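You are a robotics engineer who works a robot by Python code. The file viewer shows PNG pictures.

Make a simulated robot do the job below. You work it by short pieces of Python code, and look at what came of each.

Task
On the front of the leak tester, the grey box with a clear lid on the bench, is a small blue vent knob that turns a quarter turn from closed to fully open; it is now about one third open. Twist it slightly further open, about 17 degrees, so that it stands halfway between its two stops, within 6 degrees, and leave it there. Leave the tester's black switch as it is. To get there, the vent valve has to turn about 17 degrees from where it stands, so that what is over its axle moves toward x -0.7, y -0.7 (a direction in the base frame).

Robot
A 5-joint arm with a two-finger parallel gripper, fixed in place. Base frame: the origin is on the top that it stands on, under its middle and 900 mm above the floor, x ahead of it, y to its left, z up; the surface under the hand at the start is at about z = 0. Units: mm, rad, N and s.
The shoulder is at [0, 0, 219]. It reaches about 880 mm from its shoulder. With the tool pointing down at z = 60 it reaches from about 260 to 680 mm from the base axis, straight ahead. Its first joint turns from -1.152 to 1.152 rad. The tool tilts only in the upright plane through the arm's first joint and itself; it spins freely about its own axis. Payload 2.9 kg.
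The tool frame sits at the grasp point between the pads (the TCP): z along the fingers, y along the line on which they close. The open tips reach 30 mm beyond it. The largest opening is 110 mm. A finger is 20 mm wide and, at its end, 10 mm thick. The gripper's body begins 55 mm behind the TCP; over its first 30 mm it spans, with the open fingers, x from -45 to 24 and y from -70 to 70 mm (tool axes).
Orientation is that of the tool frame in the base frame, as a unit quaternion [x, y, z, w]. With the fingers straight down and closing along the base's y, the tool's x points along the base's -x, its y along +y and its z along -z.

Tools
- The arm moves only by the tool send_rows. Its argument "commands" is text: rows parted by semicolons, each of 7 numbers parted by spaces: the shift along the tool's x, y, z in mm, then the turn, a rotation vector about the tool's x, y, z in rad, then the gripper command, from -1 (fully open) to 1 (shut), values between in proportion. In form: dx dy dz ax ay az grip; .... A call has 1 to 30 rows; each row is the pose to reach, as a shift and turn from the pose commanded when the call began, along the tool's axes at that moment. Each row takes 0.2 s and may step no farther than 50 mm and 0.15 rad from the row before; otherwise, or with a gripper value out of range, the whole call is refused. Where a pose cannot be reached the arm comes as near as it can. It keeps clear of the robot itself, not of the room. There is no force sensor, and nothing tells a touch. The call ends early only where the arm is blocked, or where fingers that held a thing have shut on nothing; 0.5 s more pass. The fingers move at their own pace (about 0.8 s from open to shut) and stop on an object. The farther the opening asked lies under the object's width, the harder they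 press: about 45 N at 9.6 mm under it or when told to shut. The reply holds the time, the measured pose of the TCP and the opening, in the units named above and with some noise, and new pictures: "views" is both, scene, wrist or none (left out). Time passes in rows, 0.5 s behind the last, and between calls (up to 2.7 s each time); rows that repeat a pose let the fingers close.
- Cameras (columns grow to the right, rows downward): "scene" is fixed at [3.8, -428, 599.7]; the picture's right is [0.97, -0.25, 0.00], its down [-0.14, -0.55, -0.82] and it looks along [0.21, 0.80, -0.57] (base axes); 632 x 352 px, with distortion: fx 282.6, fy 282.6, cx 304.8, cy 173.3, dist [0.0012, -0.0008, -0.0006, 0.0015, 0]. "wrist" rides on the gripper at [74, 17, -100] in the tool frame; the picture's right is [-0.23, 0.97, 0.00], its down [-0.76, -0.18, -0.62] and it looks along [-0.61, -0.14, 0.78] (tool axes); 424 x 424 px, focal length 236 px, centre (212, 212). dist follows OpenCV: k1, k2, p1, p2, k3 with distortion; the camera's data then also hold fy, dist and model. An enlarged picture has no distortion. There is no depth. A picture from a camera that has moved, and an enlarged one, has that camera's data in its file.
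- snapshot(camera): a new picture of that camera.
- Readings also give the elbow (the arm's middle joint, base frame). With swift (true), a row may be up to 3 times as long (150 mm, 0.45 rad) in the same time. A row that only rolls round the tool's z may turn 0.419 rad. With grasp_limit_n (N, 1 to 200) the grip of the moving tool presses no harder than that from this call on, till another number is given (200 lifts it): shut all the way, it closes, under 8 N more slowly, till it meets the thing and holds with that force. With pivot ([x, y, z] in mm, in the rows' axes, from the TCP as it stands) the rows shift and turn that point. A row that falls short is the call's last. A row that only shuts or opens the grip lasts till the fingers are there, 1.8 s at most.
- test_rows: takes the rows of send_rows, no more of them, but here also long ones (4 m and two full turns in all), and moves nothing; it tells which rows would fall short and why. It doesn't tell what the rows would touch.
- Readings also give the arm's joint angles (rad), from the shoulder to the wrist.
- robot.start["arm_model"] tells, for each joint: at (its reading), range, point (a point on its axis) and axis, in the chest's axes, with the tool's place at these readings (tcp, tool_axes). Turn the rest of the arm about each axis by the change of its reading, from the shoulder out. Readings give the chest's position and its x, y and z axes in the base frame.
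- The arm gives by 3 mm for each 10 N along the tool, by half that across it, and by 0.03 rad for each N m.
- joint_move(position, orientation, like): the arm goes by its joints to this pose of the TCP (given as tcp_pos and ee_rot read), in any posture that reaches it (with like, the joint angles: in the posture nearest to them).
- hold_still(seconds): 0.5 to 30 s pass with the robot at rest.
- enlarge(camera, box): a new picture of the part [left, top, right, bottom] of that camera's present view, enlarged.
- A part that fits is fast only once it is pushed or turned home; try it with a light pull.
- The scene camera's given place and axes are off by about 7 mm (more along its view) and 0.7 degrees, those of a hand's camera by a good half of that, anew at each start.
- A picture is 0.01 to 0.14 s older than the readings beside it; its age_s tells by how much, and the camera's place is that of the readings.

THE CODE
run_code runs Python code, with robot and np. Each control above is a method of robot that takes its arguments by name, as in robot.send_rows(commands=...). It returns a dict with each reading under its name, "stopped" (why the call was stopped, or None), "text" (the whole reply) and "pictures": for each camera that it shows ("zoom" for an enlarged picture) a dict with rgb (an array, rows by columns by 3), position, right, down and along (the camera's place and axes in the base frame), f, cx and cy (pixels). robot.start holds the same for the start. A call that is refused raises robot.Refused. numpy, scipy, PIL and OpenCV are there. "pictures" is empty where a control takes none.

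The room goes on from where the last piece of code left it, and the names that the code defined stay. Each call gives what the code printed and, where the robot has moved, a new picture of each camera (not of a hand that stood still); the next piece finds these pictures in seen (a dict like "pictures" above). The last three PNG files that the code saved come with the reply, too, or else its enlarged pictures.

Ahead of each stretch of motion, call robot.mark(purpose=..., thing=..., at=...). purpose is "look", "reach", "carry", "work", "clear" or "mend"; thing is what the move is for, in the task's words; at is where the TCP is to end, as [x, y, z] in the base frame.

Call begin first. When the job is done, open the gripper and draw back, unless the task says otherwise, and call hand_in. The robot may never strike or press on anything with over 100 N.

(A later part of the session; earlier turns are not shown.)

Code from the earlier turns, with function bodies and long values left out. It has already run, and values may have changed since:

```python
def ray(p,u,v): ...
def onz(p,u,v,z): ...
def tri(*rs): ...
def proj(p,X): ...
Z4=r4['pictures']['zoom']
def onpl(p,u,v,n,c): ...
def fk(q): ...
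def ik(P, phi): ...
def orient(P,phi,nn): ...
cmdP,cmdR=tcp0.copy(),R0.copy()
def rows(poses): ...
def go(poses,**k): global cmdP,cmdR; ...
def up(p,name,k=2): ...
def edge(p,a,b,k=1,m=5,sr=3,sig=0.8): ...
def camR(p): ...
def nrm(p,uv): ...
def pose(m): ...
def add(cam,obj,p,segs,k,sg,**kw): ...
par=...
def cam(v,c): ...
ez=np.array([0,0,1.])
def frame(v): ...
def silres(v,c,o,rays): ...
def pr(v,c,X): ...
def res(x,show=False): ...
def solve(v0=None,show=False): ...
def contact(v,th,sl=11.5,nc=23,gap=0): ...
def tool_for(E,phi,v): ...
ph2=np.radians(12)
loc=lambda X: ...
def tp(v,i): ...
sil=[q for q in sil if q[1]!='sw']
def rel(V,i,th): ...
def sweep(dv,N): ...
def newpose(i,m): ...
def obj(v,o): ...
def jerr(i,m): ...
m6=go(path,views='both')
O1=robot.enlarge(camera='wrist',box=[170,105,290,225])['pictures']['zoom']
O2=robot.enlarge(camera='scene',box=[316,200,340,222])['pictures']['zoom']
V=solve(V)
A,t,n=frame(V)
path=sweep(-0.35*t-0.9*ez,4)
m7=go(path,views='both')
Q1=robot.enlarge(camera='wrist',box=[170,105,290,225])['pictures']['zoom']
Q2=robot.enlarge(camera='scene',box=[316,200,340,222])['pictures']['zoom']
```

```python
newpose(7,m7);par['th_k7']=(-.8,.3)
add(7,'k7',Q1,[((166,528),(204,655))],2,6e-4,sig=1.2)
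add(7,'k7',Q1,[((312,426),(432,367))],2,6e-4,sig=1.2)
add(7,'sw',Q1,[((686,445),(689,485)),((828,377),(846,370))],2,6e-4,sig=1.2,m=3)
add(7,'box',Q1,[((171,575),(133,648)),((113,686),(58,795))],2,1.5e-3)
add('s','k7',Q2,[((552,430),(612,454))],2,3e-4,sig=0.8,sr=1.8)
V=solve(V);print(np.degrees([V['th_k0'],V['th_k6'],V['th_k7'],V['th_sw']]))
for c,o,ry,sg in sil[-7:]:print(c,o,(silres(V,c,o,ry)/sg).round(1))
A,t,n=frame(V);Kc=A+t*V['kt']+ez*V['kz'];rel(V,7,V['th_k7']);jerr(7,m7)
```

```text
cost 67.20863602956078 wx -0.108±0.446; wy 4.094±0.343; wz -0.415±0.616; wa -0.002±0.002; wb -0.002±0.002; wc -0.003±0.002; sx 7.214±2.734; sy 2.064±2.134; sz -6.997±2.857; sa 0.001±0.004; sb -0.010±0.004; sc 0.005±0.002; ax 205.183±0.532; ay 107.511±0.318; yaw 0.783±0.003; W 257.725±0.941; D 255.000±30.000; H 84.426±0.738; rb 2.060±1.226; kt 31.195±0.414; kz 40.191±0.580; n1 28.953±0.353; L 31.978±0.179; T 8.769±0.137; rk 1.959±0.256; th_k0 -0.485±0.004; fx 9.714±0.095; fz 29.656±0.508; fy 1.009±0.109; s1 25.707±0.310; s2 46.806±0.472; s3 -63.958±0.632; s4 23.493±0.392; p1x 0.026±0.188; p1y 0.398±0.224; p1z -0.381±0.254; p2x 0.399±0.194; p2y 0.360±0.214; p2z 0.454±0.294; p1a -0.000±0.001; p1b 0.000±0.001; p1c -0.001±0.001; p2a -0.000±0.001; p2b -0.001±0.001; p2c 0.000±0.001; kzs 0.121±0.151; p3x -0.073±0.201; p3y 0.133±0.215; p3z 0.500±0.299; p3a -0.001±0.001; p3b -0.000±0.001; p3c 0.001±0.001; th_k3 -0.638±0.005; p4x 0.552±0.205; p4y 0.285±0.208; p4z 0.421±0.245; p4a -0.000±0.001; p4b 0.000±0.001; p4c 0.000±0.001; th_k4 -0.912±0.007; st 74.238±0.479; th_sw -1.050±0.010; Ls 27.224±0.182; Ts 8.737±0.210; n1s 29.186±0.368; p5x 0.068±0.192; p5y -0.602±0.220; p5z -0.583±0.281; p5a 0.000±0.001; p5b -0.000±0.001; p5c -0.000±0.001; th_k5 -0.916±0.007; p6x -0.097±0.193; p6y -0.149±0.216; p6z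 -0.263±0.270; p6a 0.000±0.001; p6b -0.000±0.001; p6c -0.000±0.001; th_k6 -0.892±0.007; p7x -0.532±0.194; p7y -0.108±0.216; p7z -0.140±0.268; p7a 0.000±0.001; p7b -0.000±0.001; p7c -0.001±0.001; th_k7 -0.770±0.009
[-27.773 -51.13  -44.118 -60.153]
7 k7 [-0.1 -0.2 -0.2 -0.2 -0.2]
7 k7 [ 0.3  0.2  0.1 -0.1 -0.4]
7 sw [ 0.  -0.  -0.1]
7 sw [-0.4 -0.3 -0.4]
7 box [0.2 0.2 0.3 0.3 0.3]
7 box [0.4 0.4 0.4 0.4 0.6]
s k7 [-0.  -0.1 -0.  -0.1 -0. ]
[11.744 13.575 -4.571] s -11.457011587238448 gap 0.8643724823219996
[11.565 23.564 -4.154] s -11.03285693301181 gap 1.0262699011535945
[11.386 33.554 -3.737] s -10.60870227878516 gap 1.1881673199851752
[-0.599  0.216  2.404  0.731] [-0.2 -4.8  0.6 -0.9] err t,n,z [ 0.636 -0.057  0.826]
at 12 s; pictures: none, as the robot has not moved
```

```python
Ps=cmdP.copy();Pe=Ps+115*ez+16*t+10*n
nn=n-0.75*0.19*np.tan(ph2)*t;nn/=np.linalg.norm(nn)
path=[];N=8
for i in range(1,N+1):
    u=i/N;u=u*u*(3-2*u);P=Ps+(Pe-Ps)*u
    path.append((P,orient(P,ph2,nn),38 if i<=4 else 110))
robot.mark(purpose='clear',thing='blue vent knob',at=[float(x) for x in Pe])
m8=go(path,views='both')
c=proj(m8['pictures']['wrist'],Kc+20*t+15*n);print(c)
U1=robot.enlarge(camera='wrist',box=[int(c[0])-50,int(c[1])-50,int(c[0])+50,int(c[1])+50])['pictures']['zoom']
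U2=robot.enlarge(camera='scene',box=[316,200,340,222])['pictures']['zoom']
up(U1,'u1.png',2);up(U2,'u2.png',2)
```

```text
max step [np.float64(21.39556537919734), 0.0018345609172193082]
clock: 13.5
tcp_pos: [213.4, 162.0, 182.4]
ee_rot: [0.371, 0.922, -0.091, -0.054]
gripper_width: 110.2
joint angles: [-0.649, -0.024, 0.0, 2.238, 0.0, 1.14, 1.415]
elbow: [16.0, 9.4, 561.0]
joints allow a turn about the tool's z of: [1.571, -4.363]
chest position: [0.4, 0.4, 219.7]
chest axes: [[1.0, 0.0, 0.0], [0.0, 1.0, 0.0], [0.0, 0.0, 1.0]]
cmd [214.111 161.552 183.233] [ 0.369  0.923 -0.089 -0.054] stopped None
[250.995 133.748]
at 14 s; pictures: scene, wrist, u1.png, u2.png
```

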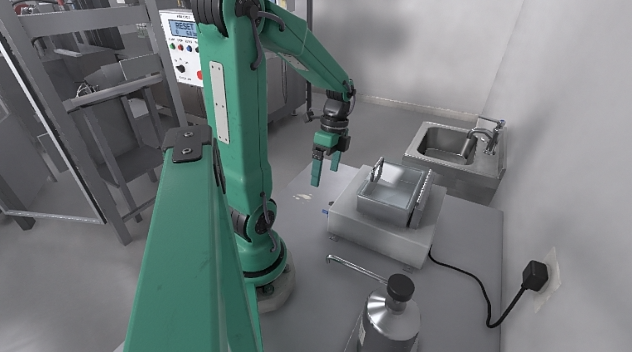

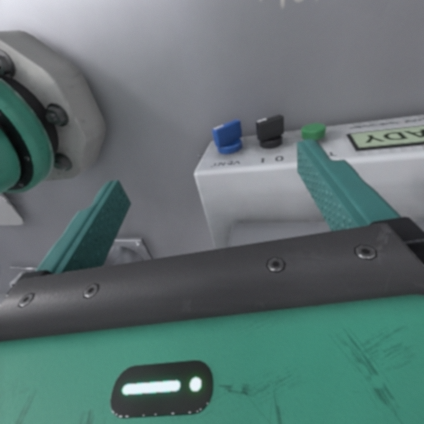

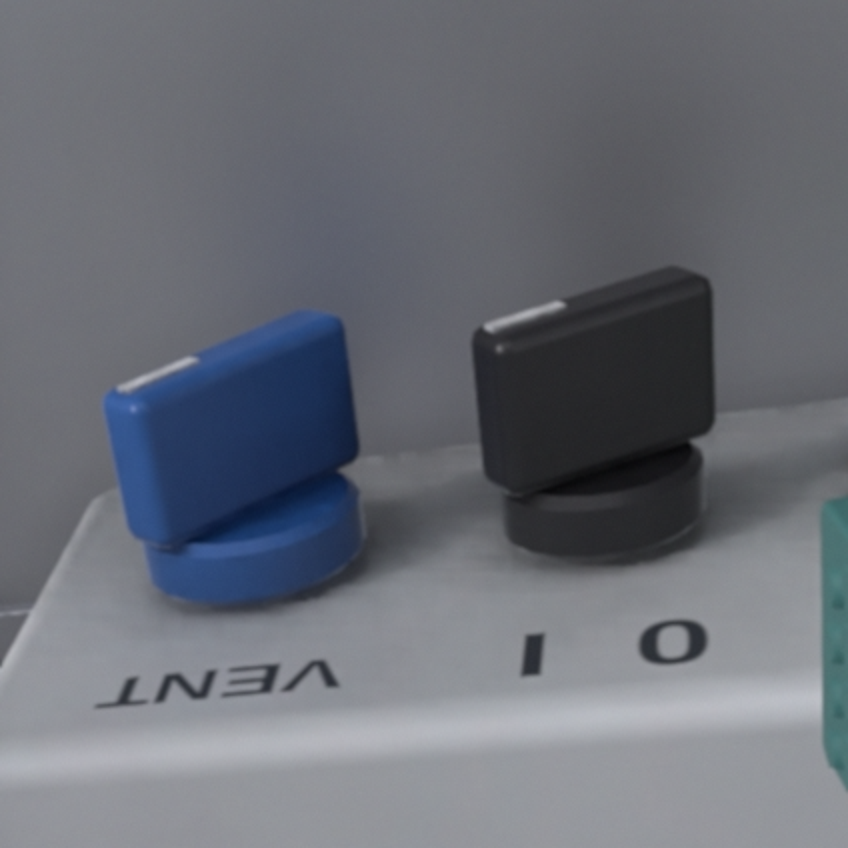

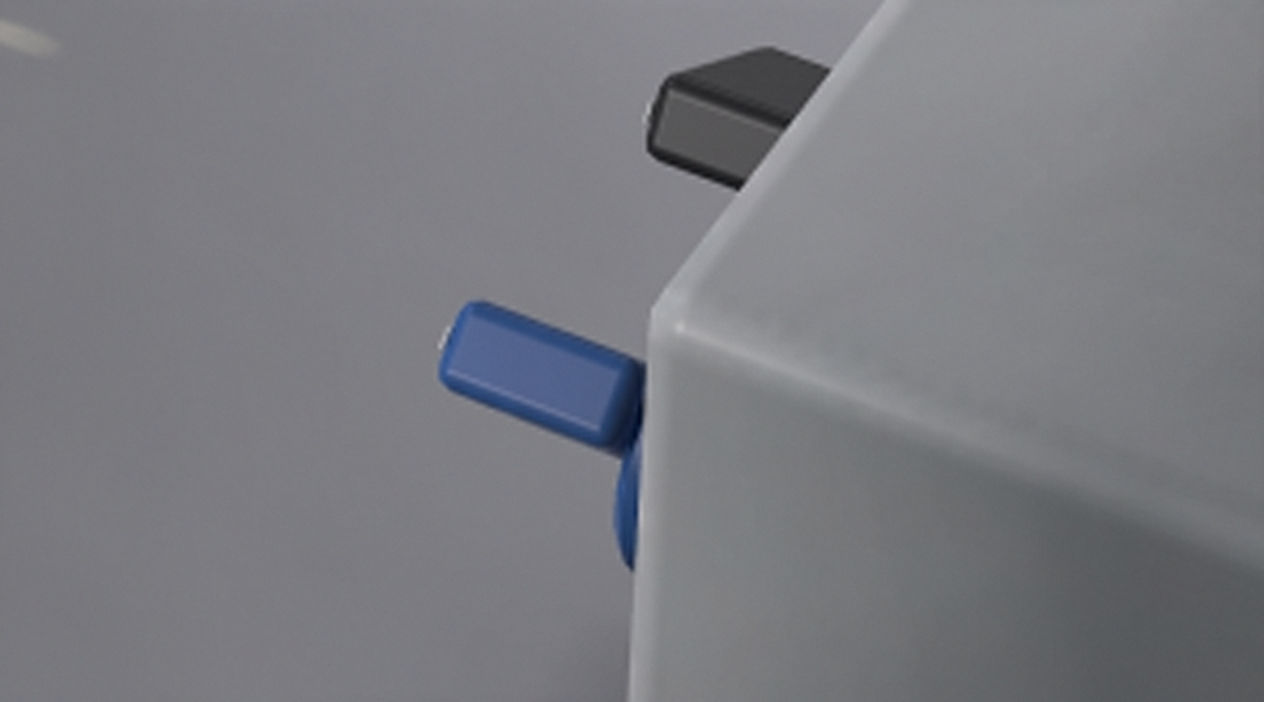

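```python
newpose(8,m8);par['th_k8']=(-.8,.3);par['th_sw8']=(-1.,.3)
add(8,'k8',U1,[((106,415),(128,525)),((212,347),(292,313)),((346,335),(359,445))],2,6e-4,sig=1.2)
add(8,'sw8',U1,[((473,350),(485,465)),((580,295),(664,268)),((712,295),(715,415))],2,6e-4,sig=1.2)
add(8,'box',U1,[((86,510),(30,610))],2,1.5e-3)
add('s','k8',U2,[((492,302),(625,354)),((500,410),(610,453))],2,3e-4,sig=0.8,sr=2)
add('s','sw8',U2,[((780,50),(826,67)),((670,161),(735,186)),((682,73),(758,49))],2,3e-4,sig=1.0,sr=2)
V=solve(V);print(np.degrees([V['th_k0'],V['th_k7'],V['th_k8'],V['th_sw'],V['th_sw8']]))
for c,o,ry,sg in sil[-12:]:print(c,o,(silres(V,c,o,ry)/sg).round(1))
print('switch edges start vs end',edge(Z4,(670,161),(735,186),2)-edge(U2,(670,161),(735,186),2))
```

```text
cost 69.72541112469918 wx -0.303±0.416; wy 3.950±0.333; wz -0.296±0.603; wa -0.001±0.002; wb -0.001±0.002; wc -0.004±0.002; sx 7.077±2.646; sy 2.064±2.094; sz -7.407±2.851; sa 0.001±0.003; sb -0.010±0.003; sc 0.004±0.002; ax 205.178±0.517; ay 107.473±0.312; yaw 0.784±0.003; W 257.737±0.921; D 255.000±30.000; H 84.343±0.729; rb 2.123±1.180; kt 31.193±0.400; kz 40.221±0.580; n1 28.918±0.339; L 31.930±0.168; T 8.757±0.126; rk 1.958±0.239; th_k0 -0.485±0.004; fx 9.708±0.094; fz 29.646±0.509; fy 0.970±0.105; s1 25.610±0.304; s2 46.637±0.462; s3 -63.918±0.627; s4 23.485±0.390; p1x 0.016±0.182; p1y 0.289±0.207; p1z -0.408±0.241; p2x 0.419±0.188; p2y 0.296±0.207; p2z 0.455±0.292; p1a 0.000±0.001; p1b 0.000±0.001; p1c -0.001±0.001; p2a -0.000±0.001; p2b -0.001±0.001; p2c 0.000±0.001; kzs 0.137±0.139; p3x -0.044±0.194; p3y 0.073±0.208; p3z 0.500±0.296; p3a -0.001±0.001; p3b -0.000±0.001; p3c 0.001±0.001; th_k3 -0.639±0.005; p4x 0.585±0.197; p4y 0.226±0.202; p4z 0.415±0.238; p4a -0.000±0.001; p4b 0.000±0.001; p4c 0.000±0.001; th_k4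 -0.913±0.007; st 74.172±0.455; th_sw -1.050±0.009; Ls 27.176±0.169; Ts 8.748±0.195; n1s 29.137±0.352; p5x 0.069±0.187; p5y -0.661±0.216; p5z -0.566±0.276; p5a 0.000±0.001; p5b -0.000±0.001; p5c -0.000±0.001; th_k5 -0.917±0.007; p6x -0.096±0.188; p6y -0.205±0.213; p6z -0.242±0.266; p6a 0.000±0.001; p6b -0.000±0.001; p6c -0.000±0.001; th_k6 -0.893±0.007; p7x -0.530±0.189; p7y -0.163±0.212; p7z -0.125±0.264; p7a 0.000±0.001; p7b -0.000±0.001; p7c -0.001±0.001; th_k7 -0.770±0.009; p8x -0.074±0.228; p8y 0.810±0.294; p8z 0.004±0.347; p8a -0.000±0.001; p8b 0.000±0.001; p8c -0.000±0.001; th_k8 -0.763±0.007; th_sw8 -1.056±0.010
[-27.796 -44.1   -43.742 -60.165 -60.502]
8 k8 [-0.2  0.  -0.3 -0.2 -0. ]
8 k8 [ 0.  -0.1 -0.1 -0.1 -0.1]
8 k8 [-0.1  0.   0.  -0.2 -0.2]
8 sw8 [ 0.1  0.   0.1  0.  -0.2]
8 sw8 [-0.1 -0.1  0.1 -0.1  0.1]
8 sw8 [-0.1 -0.2 -0.2  0.   0.1]
8 box [0.1 0.1 0.1 0.1 0.2]
s k8 [-0.1  0.   0.   0.2  0.2]
s k8 [ 0.  -0.1 -0.2 -0.3 -0.3]
s sw8 [-0.2 -0.2 -0.2 -0.2 -0.2]
s sw8 [0.2 0.3 0.3 0.2 0.2]
s sw8 [0.2 0.3 0.2 0.3 0.3]
switch edges start vs end [[0. 0.]
 [0. 0.]
 [0. 0.]
 [0. 0.]
 [0. 0.]]
at 14 s; pictures: none, as the robot has not moved
```

Request:
hand_in()

```text
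Handed in.
```

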